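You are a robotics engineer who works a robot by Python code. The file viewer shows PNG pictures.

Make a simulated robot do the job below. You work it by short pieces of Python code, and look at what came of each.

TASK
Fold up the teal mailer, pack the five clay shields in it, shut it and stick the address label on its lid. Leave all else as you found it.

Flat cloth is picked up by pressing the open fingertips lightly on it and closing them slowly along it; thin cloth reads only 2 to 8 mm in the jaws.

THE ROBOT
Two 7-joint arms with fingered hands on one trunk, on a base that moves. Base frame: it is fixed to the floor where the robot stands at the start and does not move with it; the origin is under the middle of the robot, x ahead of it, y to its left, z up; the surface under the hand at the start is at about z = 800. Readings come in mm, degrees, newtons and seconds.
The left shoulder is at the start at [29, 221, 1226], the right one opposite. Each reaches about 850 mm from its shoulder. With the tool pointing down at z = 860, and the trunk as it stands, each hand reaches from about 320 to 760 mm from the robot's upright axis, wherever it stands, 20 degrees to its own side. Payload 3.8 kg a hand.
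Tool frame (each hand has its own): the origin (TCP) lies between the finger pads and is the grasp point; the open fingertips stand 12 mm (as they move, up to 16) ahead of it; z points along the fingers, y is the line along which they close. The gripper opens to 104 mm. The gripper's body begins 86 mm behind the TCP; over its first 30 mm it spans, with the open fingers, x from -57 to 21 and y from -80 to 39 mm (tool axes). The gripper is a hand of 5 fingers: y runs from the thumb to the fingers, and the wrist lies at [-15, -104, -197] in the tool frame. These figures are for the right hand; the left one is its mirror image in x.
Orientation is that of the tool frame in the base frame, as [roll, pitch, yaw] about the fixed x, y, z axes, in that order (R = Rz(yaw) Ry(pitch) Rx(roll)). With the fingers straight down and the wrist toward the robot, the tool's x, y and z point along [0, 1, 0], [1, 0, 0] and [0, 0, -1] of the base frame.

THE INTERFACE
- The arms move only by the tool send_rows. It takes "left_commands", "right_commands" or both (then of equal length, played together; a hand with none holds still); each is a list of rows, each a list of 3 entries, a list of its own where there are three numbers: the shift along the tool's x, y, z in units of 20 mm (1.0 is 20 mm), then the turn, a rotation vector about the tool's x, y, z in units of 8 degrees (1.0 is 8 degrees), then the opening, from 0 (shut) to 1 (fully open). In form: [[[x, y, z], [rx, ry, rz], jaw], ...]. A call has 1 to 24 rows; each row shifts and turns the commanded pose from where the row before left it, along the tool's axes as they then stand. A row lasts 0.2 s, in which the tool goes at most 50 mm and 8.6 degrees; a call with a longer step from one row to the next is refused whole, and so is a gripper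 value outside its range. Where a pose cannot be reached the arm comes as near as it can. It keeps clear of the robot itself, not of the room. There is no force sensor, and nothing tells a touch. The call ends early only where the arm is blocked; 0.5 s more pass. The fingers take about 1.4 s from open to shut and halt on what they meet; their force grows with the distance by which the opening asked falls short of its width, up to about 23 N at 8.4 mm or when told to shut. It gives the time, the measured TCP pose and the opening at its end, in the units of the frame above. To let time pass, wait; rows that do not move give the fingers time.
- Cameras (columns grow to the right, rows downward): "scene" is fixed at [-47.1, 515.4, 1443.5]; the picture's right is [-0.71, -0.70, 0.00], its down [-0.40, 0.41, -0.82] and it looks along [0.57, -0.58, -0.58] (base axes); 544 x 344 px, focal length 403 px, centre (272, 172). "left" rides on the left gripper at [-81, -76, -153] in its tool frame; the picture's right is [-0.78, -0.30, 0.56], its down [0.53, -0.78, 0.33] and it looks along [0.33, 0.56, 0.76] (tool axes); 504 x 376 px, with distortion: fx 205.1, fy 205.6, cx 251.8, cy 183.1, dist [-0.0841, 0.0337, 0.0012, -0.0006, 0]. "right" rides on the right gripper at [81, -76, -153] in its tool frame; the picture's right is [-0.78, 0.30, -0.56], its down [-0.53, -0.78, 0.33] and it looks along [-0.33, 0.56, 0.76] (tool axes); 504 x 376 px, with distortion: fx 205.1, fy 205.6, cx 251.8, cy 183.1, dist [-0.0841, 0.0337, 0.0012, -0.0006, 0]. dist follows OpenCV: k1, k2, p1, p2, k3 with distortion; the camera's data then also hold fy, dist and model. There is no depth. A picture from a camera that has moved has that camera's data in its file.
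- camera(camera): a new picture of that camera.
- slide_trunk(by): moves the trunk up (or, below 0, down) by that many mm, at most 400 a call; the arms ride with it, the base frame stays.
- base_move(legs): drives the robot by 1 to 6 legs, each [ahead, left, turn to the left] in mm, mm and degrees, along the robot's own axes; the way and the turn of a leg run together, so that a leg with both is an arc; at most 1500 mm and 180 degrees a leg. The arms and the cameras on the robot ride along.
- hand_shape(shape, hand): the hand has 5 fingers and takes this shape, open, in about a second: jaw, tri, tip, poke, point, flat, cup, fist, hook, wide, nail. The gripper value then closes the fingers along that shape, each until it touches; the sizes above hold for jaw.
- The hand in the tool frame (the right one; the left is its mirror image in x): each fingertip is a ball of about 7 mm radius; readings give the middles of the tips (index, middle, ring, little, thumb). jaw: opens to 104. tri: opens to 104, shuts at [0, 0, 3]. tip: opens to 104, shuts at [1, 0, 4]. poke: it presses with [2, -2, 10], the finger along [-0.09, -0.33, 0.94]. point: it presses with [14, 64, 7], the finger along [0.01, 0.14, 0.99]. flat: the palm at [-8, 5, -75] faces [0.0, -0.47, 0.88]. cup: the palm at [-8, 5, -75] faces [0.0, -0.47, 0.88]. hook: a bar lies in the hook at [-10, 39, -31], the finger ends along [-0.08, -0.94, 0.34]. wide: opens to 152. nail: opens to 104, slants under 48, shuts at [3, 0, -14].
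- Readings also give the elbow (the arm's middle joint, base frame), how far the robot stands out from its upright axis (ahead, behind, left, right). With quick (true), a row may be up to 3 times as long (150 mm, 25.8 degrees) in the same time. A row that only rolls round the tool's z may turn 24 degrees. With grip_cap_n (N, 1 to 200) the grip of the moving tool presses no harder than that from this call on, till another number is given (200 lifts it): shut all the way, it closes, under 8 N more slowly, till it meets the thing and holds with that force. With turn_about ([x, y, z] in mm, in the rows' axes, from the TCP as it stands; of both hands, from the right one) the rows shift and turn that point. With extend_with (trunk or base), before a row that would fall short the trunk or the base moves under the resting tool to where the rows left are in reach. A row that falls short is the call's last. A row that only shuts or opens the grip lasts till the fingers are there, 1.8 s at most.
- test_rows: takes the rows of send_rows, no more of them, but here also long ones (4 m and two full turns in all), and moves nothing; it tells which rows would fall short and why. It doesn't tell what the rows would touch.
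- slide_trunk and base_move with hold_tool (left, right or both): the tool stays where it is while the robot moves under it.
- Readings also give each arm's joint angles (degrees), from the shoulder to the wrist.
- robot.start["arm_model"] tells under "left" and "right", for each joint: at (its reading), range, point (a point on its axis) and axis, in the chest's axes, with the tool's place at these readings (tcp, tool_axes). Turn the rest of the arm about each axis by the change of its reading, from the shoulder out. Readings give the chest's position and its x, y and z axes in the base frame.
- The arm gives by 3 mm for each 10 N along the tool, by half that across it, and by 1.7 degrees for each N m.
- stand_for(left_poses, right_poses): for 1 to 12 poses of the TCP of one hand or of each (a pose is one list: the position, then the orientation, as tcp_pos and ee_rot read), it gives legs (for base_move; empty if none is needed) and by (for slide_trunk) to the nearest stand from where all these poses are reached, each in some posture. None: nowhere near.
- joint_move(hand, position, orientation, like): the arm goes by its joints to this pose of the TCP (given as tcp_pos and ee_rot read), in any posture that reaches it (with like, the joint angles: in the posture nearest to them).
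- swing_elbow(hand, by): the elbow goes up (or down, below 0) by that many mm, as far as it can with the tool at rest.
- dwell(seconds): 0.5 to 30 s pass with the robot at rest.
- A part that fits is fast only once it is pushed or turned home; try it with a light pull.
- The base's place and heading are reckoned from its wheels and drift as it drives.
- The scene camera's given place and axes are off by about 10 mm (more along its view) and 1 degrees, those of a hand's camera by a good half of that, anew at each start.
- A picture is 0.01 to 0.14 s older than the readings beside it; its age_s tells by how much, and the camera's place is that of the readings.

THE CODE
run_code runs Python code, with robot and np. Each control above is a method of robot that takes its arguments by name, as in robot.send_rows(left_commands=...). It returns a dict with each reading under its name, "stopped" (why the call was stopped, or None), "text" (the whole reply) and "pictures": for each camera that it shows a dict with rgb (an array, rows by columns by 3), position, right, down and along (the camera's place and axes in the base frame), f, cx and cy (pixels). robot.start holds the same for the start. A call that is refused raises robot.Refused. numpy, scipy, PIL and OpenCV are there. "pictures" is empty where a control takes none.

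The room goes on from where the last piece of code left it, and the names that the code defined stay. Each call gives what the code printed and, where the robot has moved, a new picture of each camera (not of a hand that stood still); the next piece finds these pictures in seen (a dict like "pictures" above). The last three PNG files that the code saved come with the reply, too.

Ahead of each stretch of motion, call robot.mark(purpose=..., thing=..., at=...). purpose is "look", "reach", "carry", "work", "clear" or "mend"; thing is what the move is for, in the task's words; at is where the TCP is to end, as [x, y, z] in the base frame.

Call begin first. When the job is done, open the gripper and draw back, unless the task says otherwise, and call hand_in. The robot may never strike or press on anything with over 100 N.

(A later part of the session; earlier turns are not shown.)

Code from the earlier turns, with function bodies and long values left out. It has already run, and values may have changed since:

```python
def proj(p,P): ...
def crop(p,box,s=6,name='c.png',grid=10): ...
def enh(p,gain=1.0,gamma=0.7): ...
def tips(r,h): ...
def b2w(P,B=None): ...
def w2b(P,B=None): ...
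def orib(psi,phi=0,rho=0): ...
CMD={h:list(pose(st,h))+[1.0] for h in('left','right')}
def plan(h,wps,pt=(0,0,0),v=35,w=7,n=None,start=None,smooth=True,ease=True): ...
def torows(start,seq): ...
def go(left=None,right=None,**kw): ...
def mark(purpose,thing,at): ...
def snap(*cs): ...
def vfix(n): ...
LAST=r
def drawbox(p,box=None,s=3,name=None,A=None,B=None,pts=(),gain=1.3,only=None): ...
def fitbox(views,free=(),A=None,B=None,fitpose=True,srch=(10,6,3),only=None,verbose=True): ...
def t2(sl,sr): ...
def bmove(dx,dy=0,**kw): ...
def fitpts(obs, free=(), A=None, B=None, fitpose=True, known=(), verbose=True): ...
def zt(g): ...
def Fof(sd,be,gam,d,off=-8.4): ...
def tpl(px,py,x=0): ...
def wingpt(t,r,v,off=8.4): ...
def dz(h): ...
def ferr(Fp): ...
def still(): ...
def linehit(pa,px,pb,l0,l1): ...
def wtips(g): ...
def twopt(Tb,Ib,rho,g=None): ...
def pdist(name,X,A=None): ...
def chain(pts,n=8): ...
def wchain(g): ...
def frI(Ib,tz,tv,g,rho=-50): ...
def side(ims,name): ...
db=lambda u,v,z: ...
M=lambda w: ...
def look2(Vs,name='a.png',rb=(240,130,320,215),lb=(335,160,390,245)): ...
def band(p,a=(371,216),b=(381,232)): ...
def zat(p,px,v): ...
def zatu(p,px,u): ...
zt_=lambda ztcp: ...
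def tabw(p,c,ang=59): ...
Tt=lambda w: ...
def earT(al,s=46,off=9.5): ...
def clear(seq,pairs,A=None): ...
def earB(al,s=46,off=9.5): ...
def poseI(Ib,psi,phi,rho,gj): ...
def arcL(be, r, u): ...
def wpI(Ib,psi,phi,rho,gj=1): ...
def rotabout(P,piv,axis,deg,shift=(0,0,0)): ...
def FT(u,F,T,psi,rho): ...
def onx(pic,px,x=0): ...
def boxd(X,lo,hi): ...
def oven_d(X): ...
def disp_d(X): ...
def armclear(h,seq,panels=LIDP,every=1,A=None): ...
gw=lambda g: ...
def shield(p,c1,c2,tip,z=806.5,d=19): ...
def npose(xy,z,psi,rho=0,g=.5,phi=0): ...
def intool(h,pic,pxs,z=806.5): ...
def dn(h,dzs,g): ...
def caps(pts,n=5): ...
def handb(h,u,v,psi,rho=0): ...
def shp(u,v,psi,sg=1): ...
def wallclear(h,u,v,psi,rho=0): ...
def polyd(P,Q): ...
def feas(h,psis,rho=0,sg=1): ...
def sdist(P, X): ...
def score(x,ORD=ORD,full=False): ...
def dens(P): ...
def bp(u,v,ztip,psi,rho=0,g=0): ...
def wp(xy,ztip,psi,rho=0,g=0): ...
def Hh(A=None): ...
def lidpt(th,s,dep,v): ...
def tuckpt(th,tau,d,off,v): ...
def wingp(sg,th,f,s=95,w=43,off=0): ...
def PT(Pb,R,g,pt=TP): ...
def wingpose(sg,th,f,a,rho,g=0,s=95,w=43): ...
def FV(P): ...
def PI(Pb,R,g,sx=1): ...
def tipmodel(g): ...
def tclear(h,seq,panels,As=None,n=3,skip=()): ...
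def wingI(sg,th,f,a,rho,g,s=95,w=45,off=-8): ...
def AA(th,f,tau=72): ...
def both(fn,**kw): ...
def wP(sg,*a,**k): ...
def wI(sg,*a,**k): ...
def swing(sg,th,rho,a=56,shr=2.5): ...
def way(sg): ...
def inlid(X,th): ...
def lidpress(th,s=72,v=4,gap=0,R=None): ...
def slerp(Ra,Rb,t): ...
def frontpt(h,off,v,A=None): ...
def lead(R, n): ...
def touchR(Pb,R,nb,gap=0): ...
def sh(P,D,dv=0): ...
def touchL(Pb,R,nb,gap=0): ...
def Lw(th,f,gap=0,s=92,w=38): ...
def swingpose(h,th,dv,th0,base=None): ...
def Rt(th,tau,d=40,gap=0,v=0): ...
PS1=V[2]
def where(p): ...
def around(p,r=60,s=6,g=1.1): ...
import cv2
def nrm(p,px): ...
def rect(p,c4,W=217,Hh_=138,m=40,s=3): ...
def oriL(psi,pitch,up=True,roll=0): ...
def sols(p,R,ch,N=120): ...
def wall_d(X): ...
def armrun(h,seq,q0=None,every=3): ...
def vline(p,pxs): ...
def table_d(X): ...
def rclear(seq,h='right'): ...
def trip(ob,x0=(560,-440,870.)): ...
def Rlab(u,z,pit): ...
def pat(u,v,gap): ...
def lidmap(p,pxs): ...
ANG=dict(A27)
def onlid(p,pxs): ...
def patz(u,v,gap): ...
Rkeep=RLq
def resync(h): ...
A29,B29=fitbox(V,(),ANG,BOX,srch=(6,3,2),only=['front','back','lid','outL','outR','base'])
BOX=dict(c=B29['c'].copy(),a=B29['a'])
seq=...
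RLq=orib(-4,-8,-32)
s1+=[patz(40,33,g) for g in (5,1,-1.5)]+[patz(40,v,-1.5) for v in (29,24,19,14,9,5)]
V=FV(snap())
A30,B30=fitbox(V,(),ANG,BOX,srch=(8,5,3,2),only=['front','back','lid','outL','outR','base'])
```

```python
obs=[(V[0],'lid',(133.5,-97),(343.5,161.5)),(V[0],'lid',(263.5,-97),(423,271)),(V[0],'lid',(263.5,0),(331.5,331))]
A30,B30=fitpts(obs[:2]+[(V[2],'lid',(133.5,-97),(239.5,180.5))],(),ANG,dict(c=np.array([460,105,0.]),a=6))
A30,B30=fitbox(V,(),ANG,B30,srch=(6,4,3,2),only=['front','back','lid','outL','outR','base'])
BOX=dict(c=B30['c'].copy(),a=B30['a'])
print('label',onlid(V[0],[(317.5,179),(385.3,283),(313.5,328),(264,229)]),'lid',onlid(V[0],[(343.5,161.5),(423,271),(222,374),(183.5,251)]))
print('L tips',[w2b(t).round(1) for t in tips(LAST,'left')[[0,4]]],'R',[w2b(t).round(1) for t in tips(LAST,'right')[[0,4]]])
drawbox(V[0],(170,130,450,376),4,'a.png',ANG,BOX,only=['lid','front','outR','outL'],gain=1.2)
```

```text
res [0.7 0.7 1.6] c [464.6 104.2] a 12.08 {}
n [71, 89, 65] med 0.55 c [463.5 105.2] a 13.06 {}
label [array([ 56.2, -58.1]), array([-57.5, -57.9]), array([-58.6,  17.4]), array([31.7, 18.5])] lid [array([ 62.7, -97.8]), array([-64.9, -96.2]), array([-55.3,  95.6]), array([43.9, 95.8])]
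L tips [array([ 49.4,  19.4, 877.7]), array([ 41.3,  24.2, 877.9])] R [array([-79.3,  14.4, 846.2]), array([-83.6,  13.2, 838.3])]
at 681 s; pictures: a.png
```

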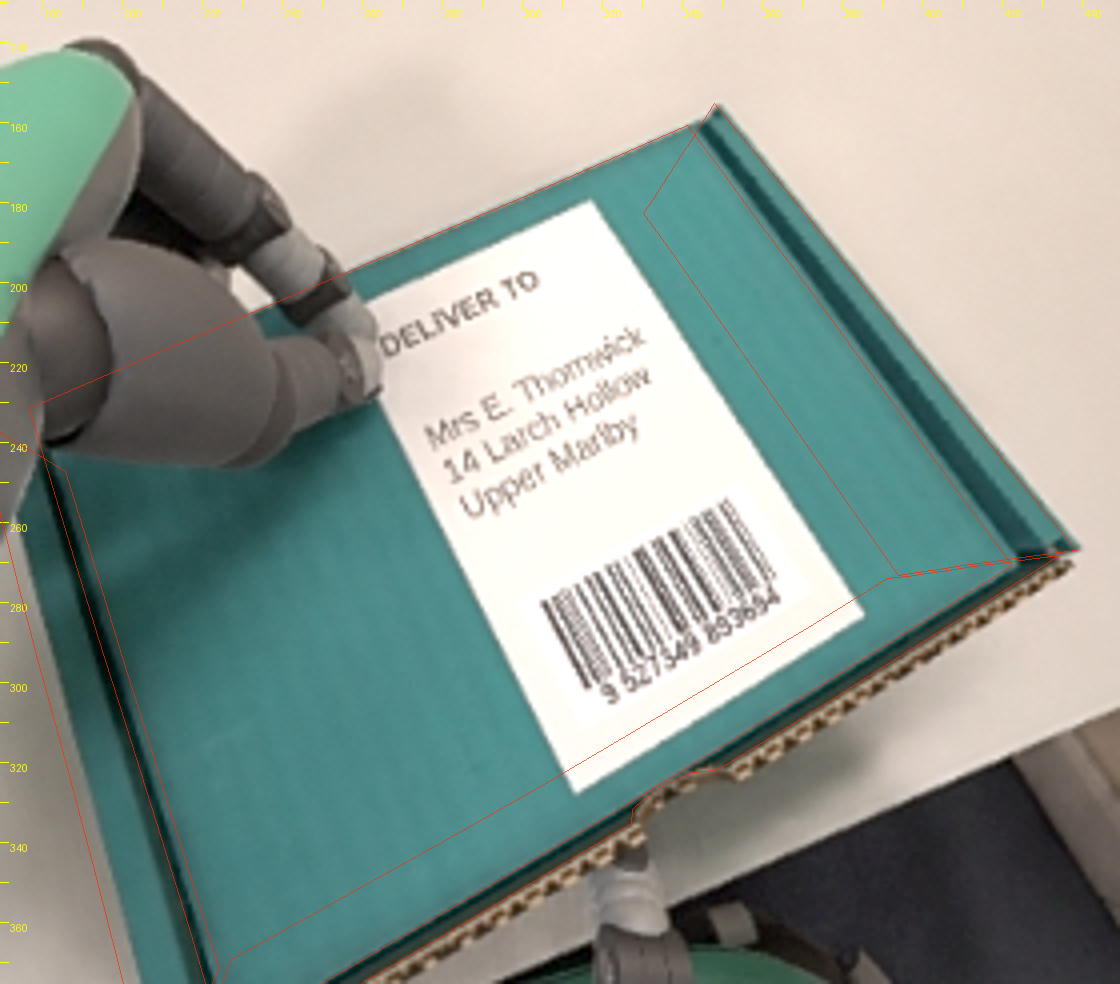

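```python
R_=CMD['right'][1]
def brace(v,gap): return touchR(frontpt(45,1.25,v,dict(ANG,front=88.5)),R_,(1,0,0),gap)
print(w2b(CMD['right'][0]).round(1),w2b(brace(14,0)[0]).round(1))
Ra=RLq
for o in ((-4,-8,-32),(-6,-6,-36),(-10,0,-36),(-2,-6,-37),(-14,0,-37)):
    RLq=Ra; a=[patz(46,19,4),patz(42,9,3),patz(40,6,-2)]+[patz(u,5,-2) for u in np.linspace(40,-44,7)[1:]]
    RLq=orib(*o)
    b_=plan('left',[patz(-40,0,8),patz(34,-38,7)],v=24,start=a[-1])+[patz(38,-39,1),patz(38,-39,-2)]+[patz(u,-39,-2) for u in np.linspace(38,-44,7)[1:]]
    print(o,len(a+b_)); t2(a+b_,None); tclear('left',[patz(0,-39,0)],['lid'],[dict(ANG)],n=3)
RLq=Ra
```

```text
[-85.1  14.6 845.3] [-82.1  14.6 843.2]
(-4, -8, -32) 23
23 ['left hand would fall short: row 16 (row 16: joint 1, 2 at its end (1 is at the shoulder); short by 8.0 mm and 0.0 degrees; another posture of the arm ']
0 [  5. -39. 878.] 0.00 [(0, 'idx', 'lid'), (1, 'th', 'lid'), (9, 'curl', 'lid')]
(-6, -6, -36) 23
23 ['every row is in reach']
0 [  5. -39. 878.] 0.00 [(0, 'idx', 'lid'), (1, 'th', 'lid'), (8, 'curl', 'lid')]
(-10, 0, -36) 23
23 ['left hand would fall short: row 17 (row 17: joint 1, 2 at its end (1 is at the shoulder); short by 3.0 mm and 0.0 degrees; another posture of the arm ']
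0 [  5. -39. 878.] 0.00 [(1, 'idx', 'lid'), (1, 'th', 'lid'), (11, 'curl', 'lid')]
(-2, -6, -37) 23
23 ['left hand would fall short: row 17 (row 17: joint 1, 2 at its end (1 is at the shoulder); short by 5.0 mm and 0.0 degrees; another posture of the arm ']
0 [  5. -38. 878.] 0.00 [(0, 'idx', 'lid'), (1, 'th', 'lid'), (7, 'curl', 'lid')]
(-14, 0, -37) 23
23 ['left hand would fall short: row 17 (row 17: joint 1, 2 at its end (1 is at the shoulder); short by 3.0 mm and 0.0 degrees; another posture of the arm ']
0 [  5. -39. 878.] 0.00 [(1, 'idx', 'lid'), (1, 'th', 'lid'), (9, 'curl', 'lid')]
at 684 s; pictures: scene
```

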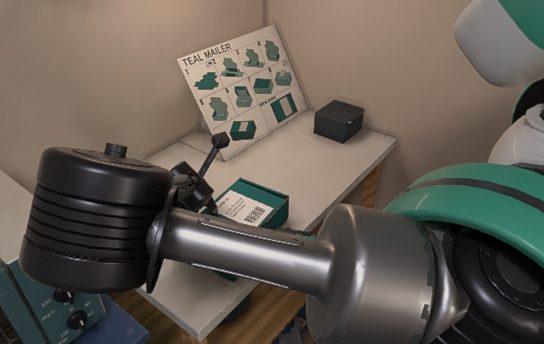

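```python
RLq=Ra; a=[patz(46,19,4),patz(42,9,3),patz(40,6,-2)]+[patz(u,5,-2) for u in np.linspace(40,-44,7)[1:]]
RLq=orib(-6,-6,-36)
hop=plan('left',[patz(-40,0,8),patz(31,-38,7)],v=24,start=a[-1])
b_=[patz(35,-39,1),patz(35,-39,-2)]+[patz(u,-39,-2) for u in np.linspace(35,-44,7)[1:]]
Ra_=[brace(12,2),brace(9,1),brace(8,.5)]; Ra_+=[Ra_[-1]]*(len(a)-3)
Rb_=plan('right',[brace(4,6),brace(-32,6),brace(-36,.5)],n=len(hop)+1,start=Ra_[-1])
sL=a+hop+b_; sR=Ra_+Rb_
t2(sL,sR)
mark('work','address label: smooth its side margins',sL[-1][0])
r=go(sL,sR)
V=FV(snap())
A31,B31=fitbox(V,(),ANG,BOX,srch=(8,5,3,2),only=['front','back','lid','outL','outR','base'])
print('L tips',[w2b(t,B31).round(1) for t in tips(LAST,'left')[[0,4]]])
drawbox(V[0],(110,90,400,350),4,'a.png',ANG,B31,only=['lid'],gain=1.2)
```

```text
23 ['left hand would fall short: row 17 (row 17: joint 1, 2 at its end (1 is at the shoulder); short by 4.0 mm and 0.0 degrees; another posture of the arm ']
left t 690.3 tcp [508.8  77.9 882.1] err [74.2 19.1  8. ] rot [0.1 0.  0. ] gap 0.0 q [-66. 147.  45.  99.  46. -16. 124.] elb [ 238.  403. 1229.]
right t 690.3 tcp [389.   52.9 843. ] err [-2.   0.8 -0.2] rot [-0.1 -0.1 -0.2] gap 0.1 q [ 24.  17. -79.  89. -92. -87. 105.] elb [  74. -234.  900.]
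['left hand out of reach, approached as far as the arm can: row 16 (row 16: joint 1, 2 at its end (1 is at the shoulder); short by 3.0 mm and 0.0 degrees)', "left joints allow a turn about the tool's z of: [0.0, 0.0]", "right joints allow a turn about the tool's z of: [90.0, -270.0]"]
n [59, 53, 83] med 0.47 c [465.9 104.2] a 13.22 {}
L tips [array([ 39.6, -40.5, 879.6]), array([ 31.7, -35.4, 879.3])]
at 692 s; pictures: scene, right, left, a.png
```

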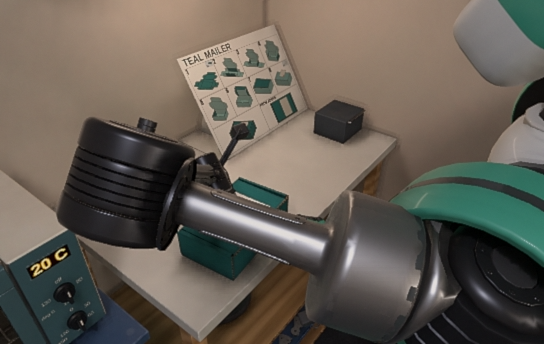

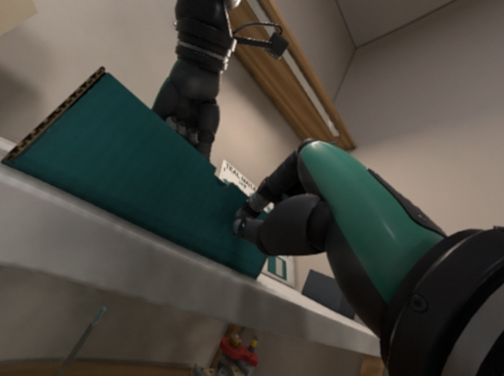

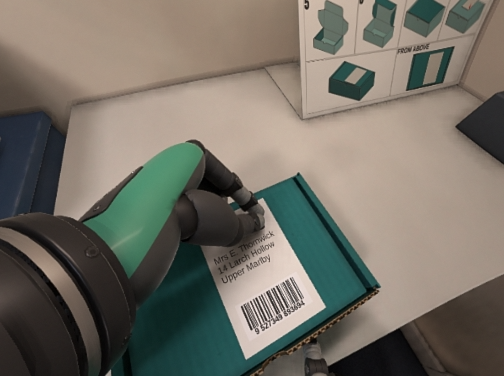

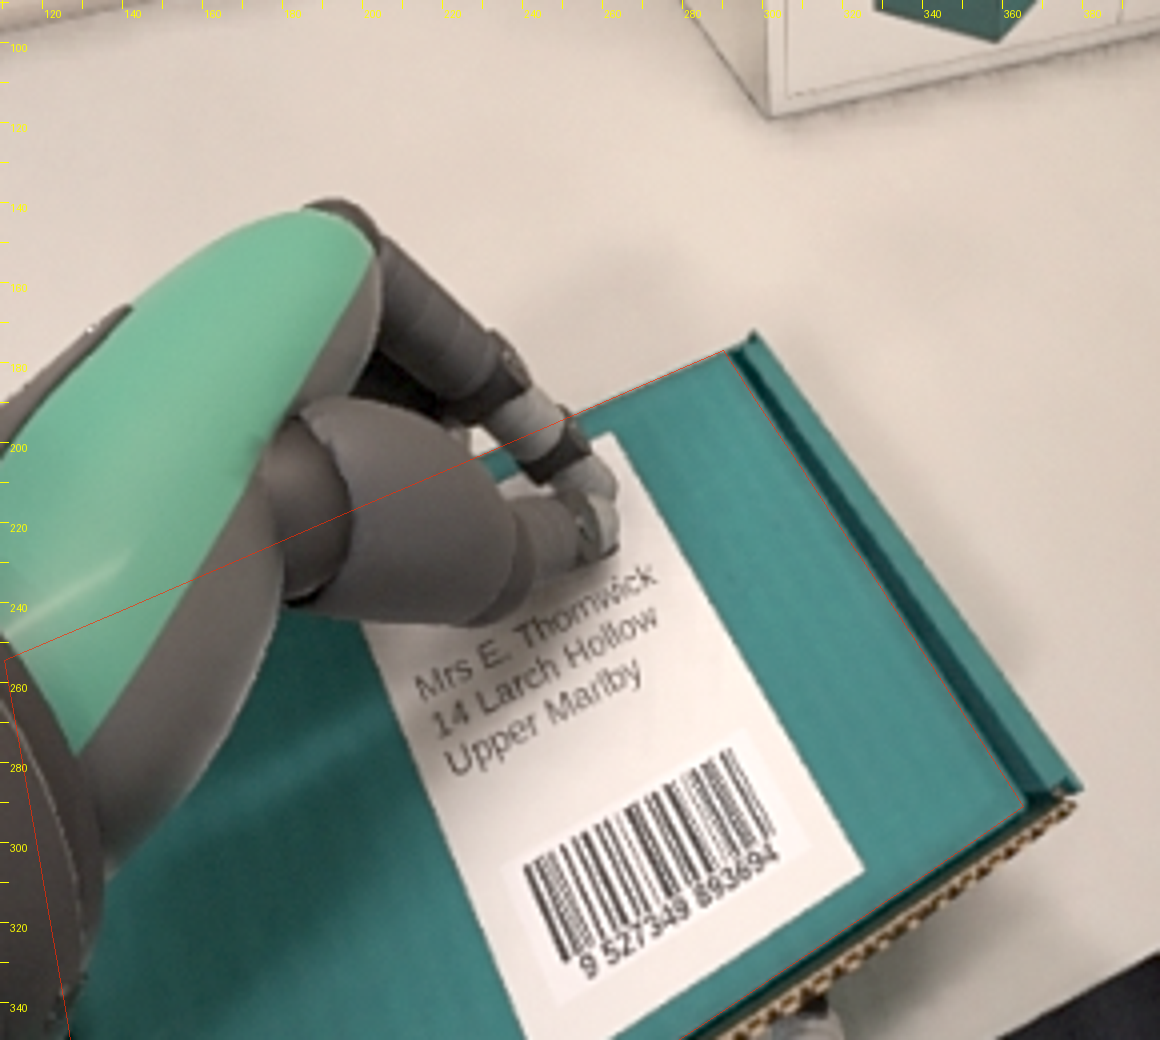

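```python
resync('left'); resync('right')
BOX=dict(c=B31['c'].copy(),a=B31['a'])
print(w2b(CMD['left'][0]).round(1),w2b(patz(35,-39,1)[0]).round(1))
for v0 in (-35,-33,-30):
    b_=[patz(31,v0,-2)]+[patz(u,v,-2) for u,v in zip(np.linspace(31,-44,7)[1:],np.linspace(v0,-39,7)[1:])]
    t=robot.test_rows(left_commands=torows(CMD['left'],b_))['text'].split('\n')[0]; print(v0,t[:120])
    if t.startswith('every'): break
```

```text
left resync by [75.  19.4  8.7]
right resync by [-0.2 -0.  -0.1]
[ 36.7 -35.2 882.8] [ 40.4 -38.6 879.9]
-35 left hand would fall short: row 1 (row 1: joint 1, 2 at its end (1 is at the shoulder); short by 4.0 mm and 0.0 degrees;
-33 every row is in reach
at 695 s; pictures: scene
```

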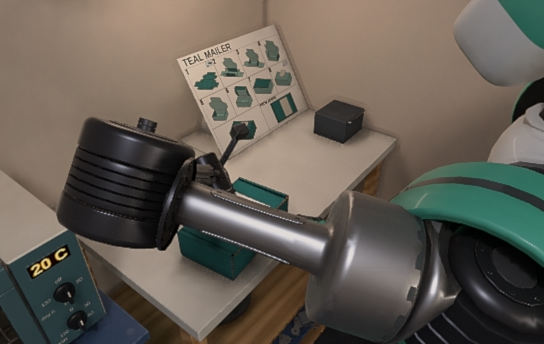

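```python
v0=-31
b_=[patz(31,v0,-2)]+[patz(u,v,-2) for u,v in zip(np.linspace(31,-44,7)[1:],np.linspace(v0,-39,7)[1:])]
Lend=(np.array([400,265,1020.]),orib(-8,-6,-25),1.0)
upL=plan('left',[(patz(-45,-36,14)[0],RLq,0),(b2w(np.array([-40,30,945.])),RLq,.3),Lend],v=28,start=b_[-1])
p0,R0_,_=CMD['right']
Rend=(np.array([350,-190,945.]),R0_,1.0)
upR=plan('right',[(p0+db(-25,-5,8),R0_,0),(np.array([345,-50,900.]),R0_,.35),Rend],n=len(upL))
print(len(upL)); t2(b_+upL,[tuple(CMD['right'])]*len(b_)+upR)
tclear('left',upL[::2],['lid','topL'],n=2); rclear(upR[::3]+upR[-1:]); armrun('right',upR,every=20)
```

```text
11
18 ['every row is in reach']
0 [-39. -36. 887.] 0.00 [(11, 'idx', 'lid'), (12, 'th', 'lid')]
1 [-41.  -2. 925.] 0.18 [(48, 'idx', 'lid'), (51, 'th', 'lid')]
2 [-39.  43. 954.] 0.37 [(75, 'idx', 'lid'), (81, 'th', 'lid')]
3 [-36.  88. 981.] 0.60 [(100, 'idx', 'topL'), (101, 'idx', 'lid')]
4 [ -32.  135. 1005.] 0.83 [(95, 'body', 'oven'), (97, 'curl', 'oven')]
5 [ -27.  172. 1020.] 1.00 [(73, 'curl', 'oven'), (75, 'body', 'oven')]
0 [377.  47. 847.] [(30, 'th', 'table'), (44, 'idx', 'table'), (56, 'curl', 'table')]
1 [347. -22. 887.] [(66, 'th', 'table'), (99, 'idx', 'table'), (108, 'curl', 'table')]
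2 [345. -99. 919.] [(86, 'th', 'table'), (141, 'curl', 'table'), (147, 'idx', 'table')]
3 [ 349. -177.  942.] [(96, 'th', 'table'), (164, 'curl', 'table'), (187, 'idx', 'table')]
4 [ 350. -190.  945.] [(97, 'th', 'table'), (167, 'curl', 'table'), (193, 'idx', 'table')]
   0 [377.  47. 847.] [ 22.  18. -80.  92. -93. -87. 104.] e0 elb [  67. -240.  899.] wall 330
   10 [ 350. -190.  945.] [ 18.  71. -72. 131. -83. -87. 117.] e0 elb [  16. -442. 1056.] wall 135
  min wall 135
at 697 s; pictures: scene
```

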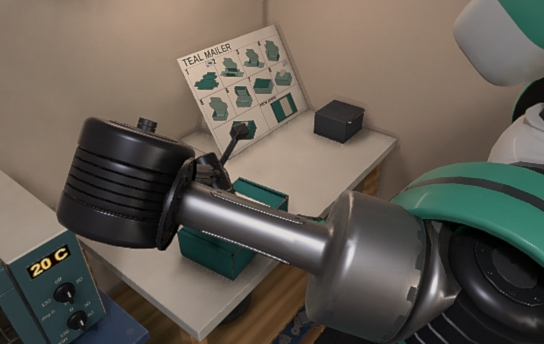

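```python
Rend=(np.array([340,-135,935.]),R0_,1.0)
upR=plan('right',[(p0+db(-25,-5,8),R0_,0),(np.array([342,-40,895.]),R0_,.35),Rend],n=len(upL))
r=go(b_,None)
mark('clear','mailer',Lend[0])
r=go(upL,upR)
V=FV(snap())
A32,B32=fitbox(V,('lid','front'),ANG,BOX,srch=(6,4,3,2),only=['front','back','lid','outL','outR','base']); print('theta',180-A32['back']-A32['lid'])
for c in ((-67,108.5),(-67,-108.5)):
    X=b2w(np.array([*c,800.]),B32); print(X.round(), 'margin',(X[0]-(373.5-.115*X[1])).round())
u=proj(V[0],b2w(np.array([0,0,860.]),B32)); print(u)
crop(enh(V[0],1.3),(int(u[0]-95),int(u[1]-85),int(u[0]+95),int(u[1]+85)),5,'a.png')
crop(enh(V[2],1.4),(165,150,305,300),7,'b.png')
```

```text
left t 700.7 tcp [439.9  56.8 878.2] err [ 2.8 -0.9  4.1] rot [-0.2 -0.6  0.3] gap 0.0 q [-67. 143.  47. 114.  27. -28. 140.] elb [ 226.  425. 1227.]
right t 700.7 tcp [389.1  52.9 842.8] err [-1.8  0.9 -0.4] rot [-0.1 -0.1 -0.2] gap 0.1 q [ 24.  16. -79.  88. -92. -87. 106.] elb [  74. -229.  905.]
["left joints allow a turn about the tool's z of: [10.0, -20.0]"]
left t 703.9 tcp [ 400.5  266.6 1020.3] err [0.5 1.6 0.3] rot [-0.2 -0.1 -0.1] gap 95.9 q [ -3. 123.   4. 126. 106. -27.  53.] elb [  42.  512. 1328.]
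right t 703.9 tcp [ 338.8 -133.4  933.3] err [-1.2  1.6 -1.7] rot [ 0.  -0.  -0.1] gap 92.3 q [ 16.  60. -74. 130. -88. -88. 108.] elb [  23. -411. 1002.]
["left joints allow a turn about the tool's z of: [200.0, -150.0]", "right joints allow a turn about the tool's z of: [140.0, -70.0]"]
n [159, 35, 74] med 0.34 c [466.1 104.7] a 13.20 {'lid': np.float64(81.9), 'front': np.float64(87.1)}
theta 6.342968763521128
[376. 195. 800.] margin 25.0
[426. -16. 800.] margin 50.0
[341.07503938 182.12007243]
at 705 s; pictures: scene, right, left, a.png, b.png
```

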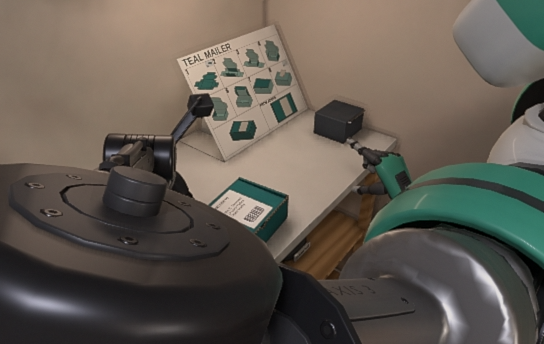

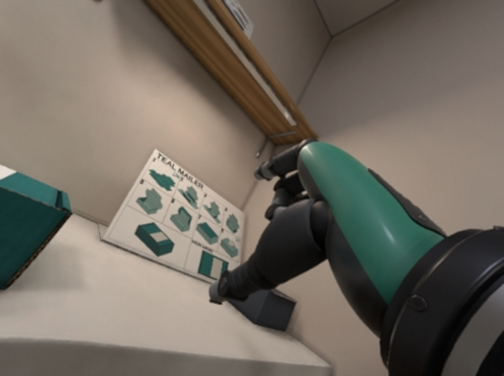

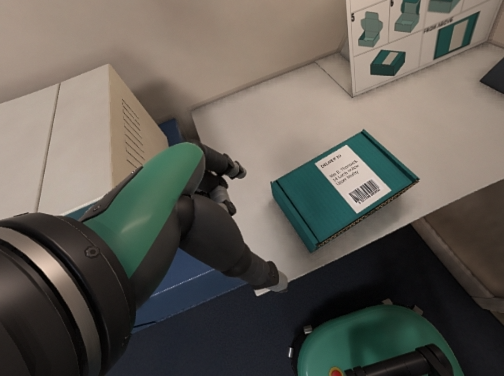

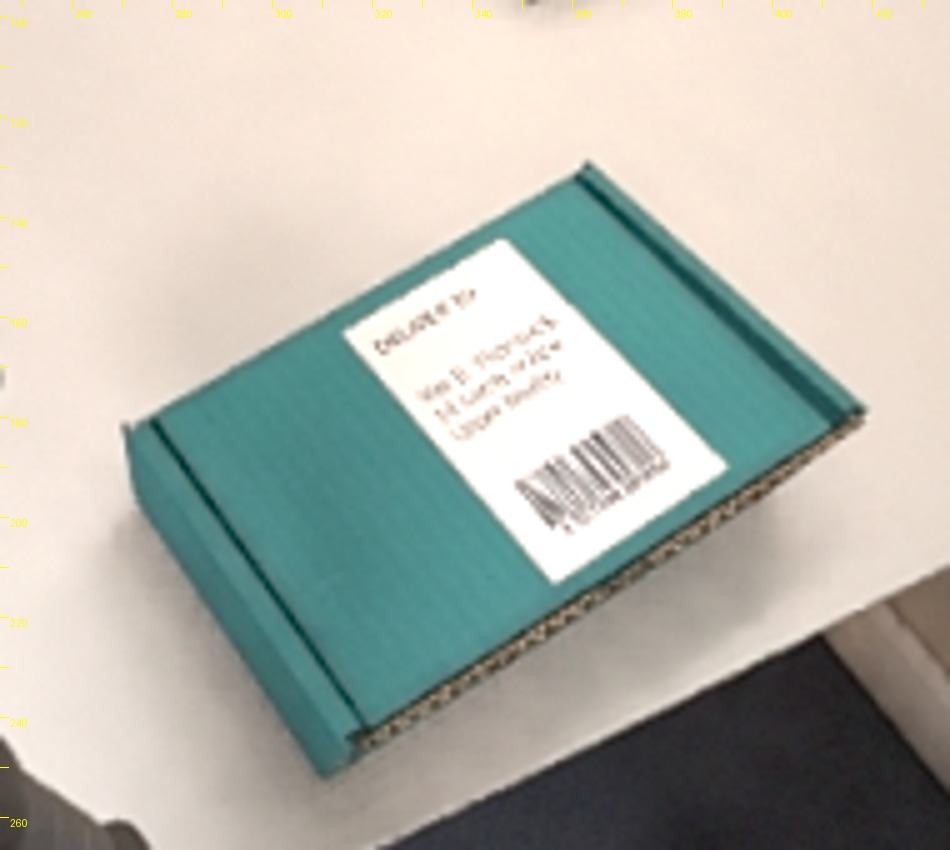

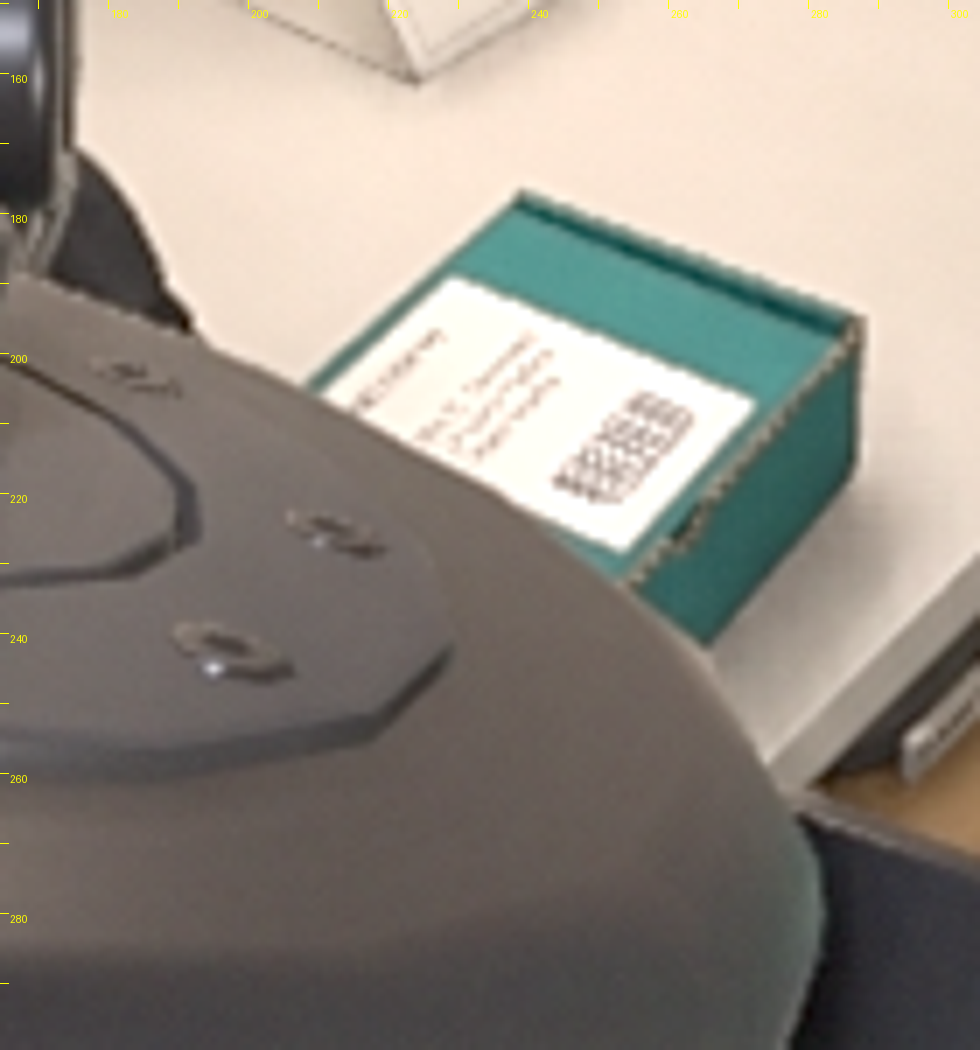

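```python
Va_=V
r=robot.dwell(seconds=4); V=FV(snap())
for n,a_,b__ in (('NR',(391,189),(272.5,207)),('NL',(356.5,212.5),(254,228.5)),('FR',(346,143),(229,189.3))):
    X=trip([(V[0],a_,1),(V[2],b__,1)],(430,80,868.)); print(n,w2b(X,B32).round(1))
print('change',[np.abs(cv2.GaussianBlur(a['rgb'].astype('f'),(5,5),0)-cv2.GaussianBlur(b_['rgb'].astype('f'),(5,5),0)).max().round() for a,b_ in zip(Va_,V)])
S0s=robot.start['pictures']['scene']
side([crop(enh(S0s,1.3),(170,15,380,170),4,None),crop(enh(V[2],1.3),(170,15,380,170),4,None)],'a.png')
side([crop(enh(S0s,1.3),(0,170,160,344),4,None),crop(enh(PS1,1.3),(0,170,160,344),4,None)],'b.png')
crop(enh(V[0],1.3),(246,97,436,267),5,'c.png')
```

```text
[423.8  35.1 865.8] [ 0.1 -0.  -0.1  0.1]
NR [-57.  -58.1 865.8]
[405.6 108.1 863.9] [ 0.1 -0.  -0.1  0.1]
NL [-58.1  17.2 863.9]
[536.5  60.9 867.5] [-0.2  0.   0.2 -0.1]
FR [ 58.6 -58.7 867.5]
change [np.float32(19.0), np.float32(26.0), np.float32(15.0)]
at 713 s; pictures: scene, a.png, b.png, c.png
```

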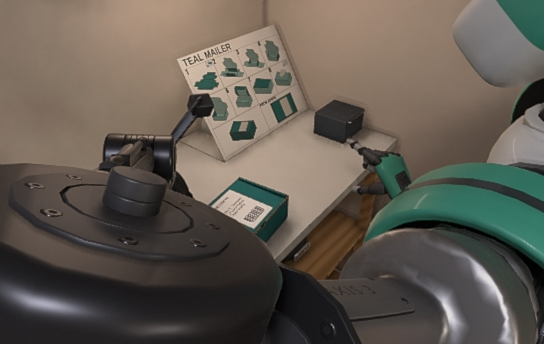

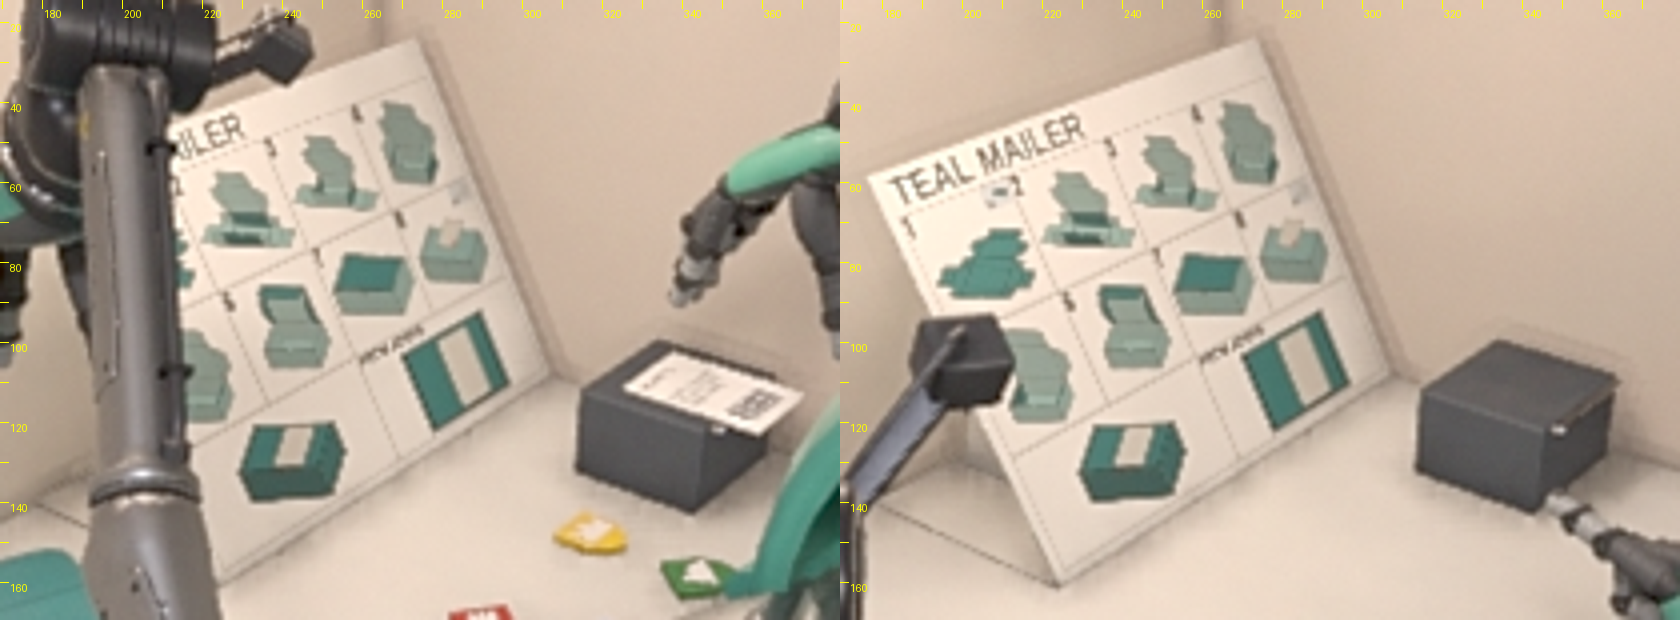

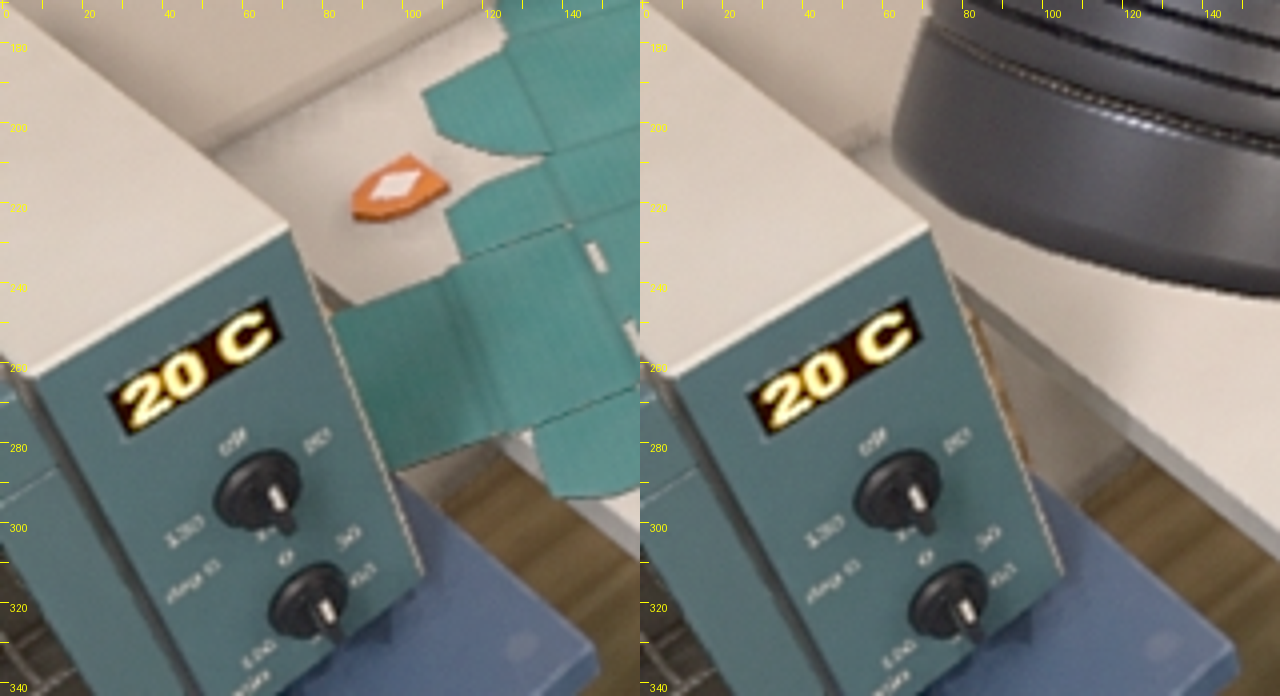

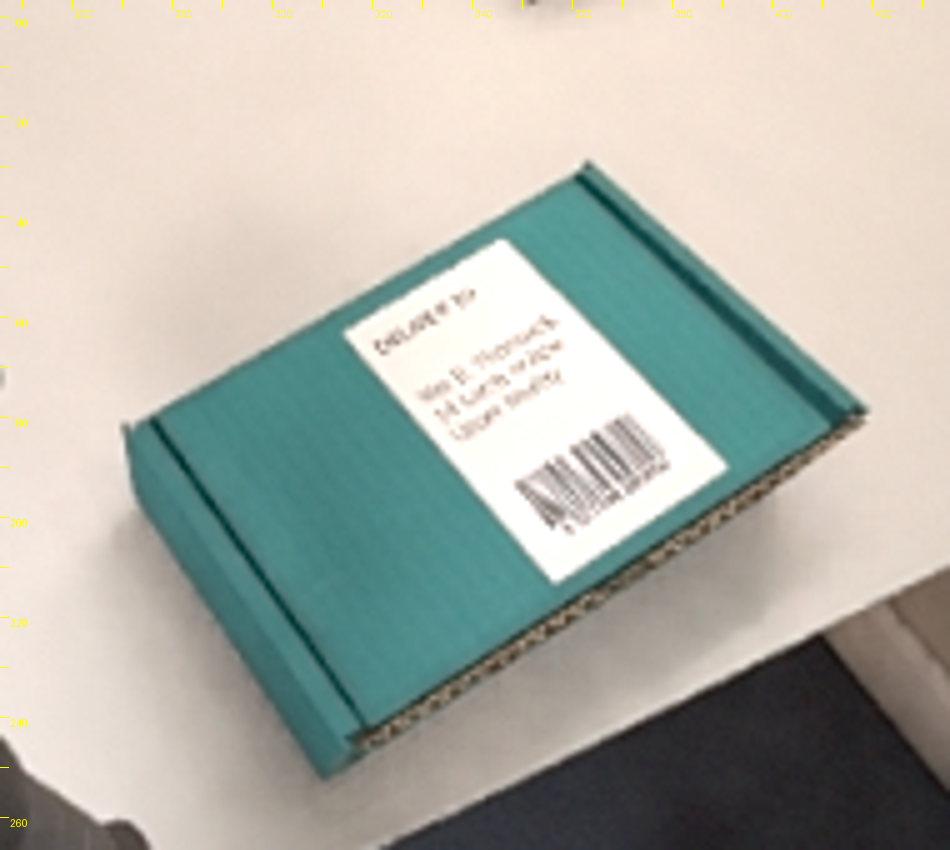

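Request:
hand_in()

```text
Handed in.
```

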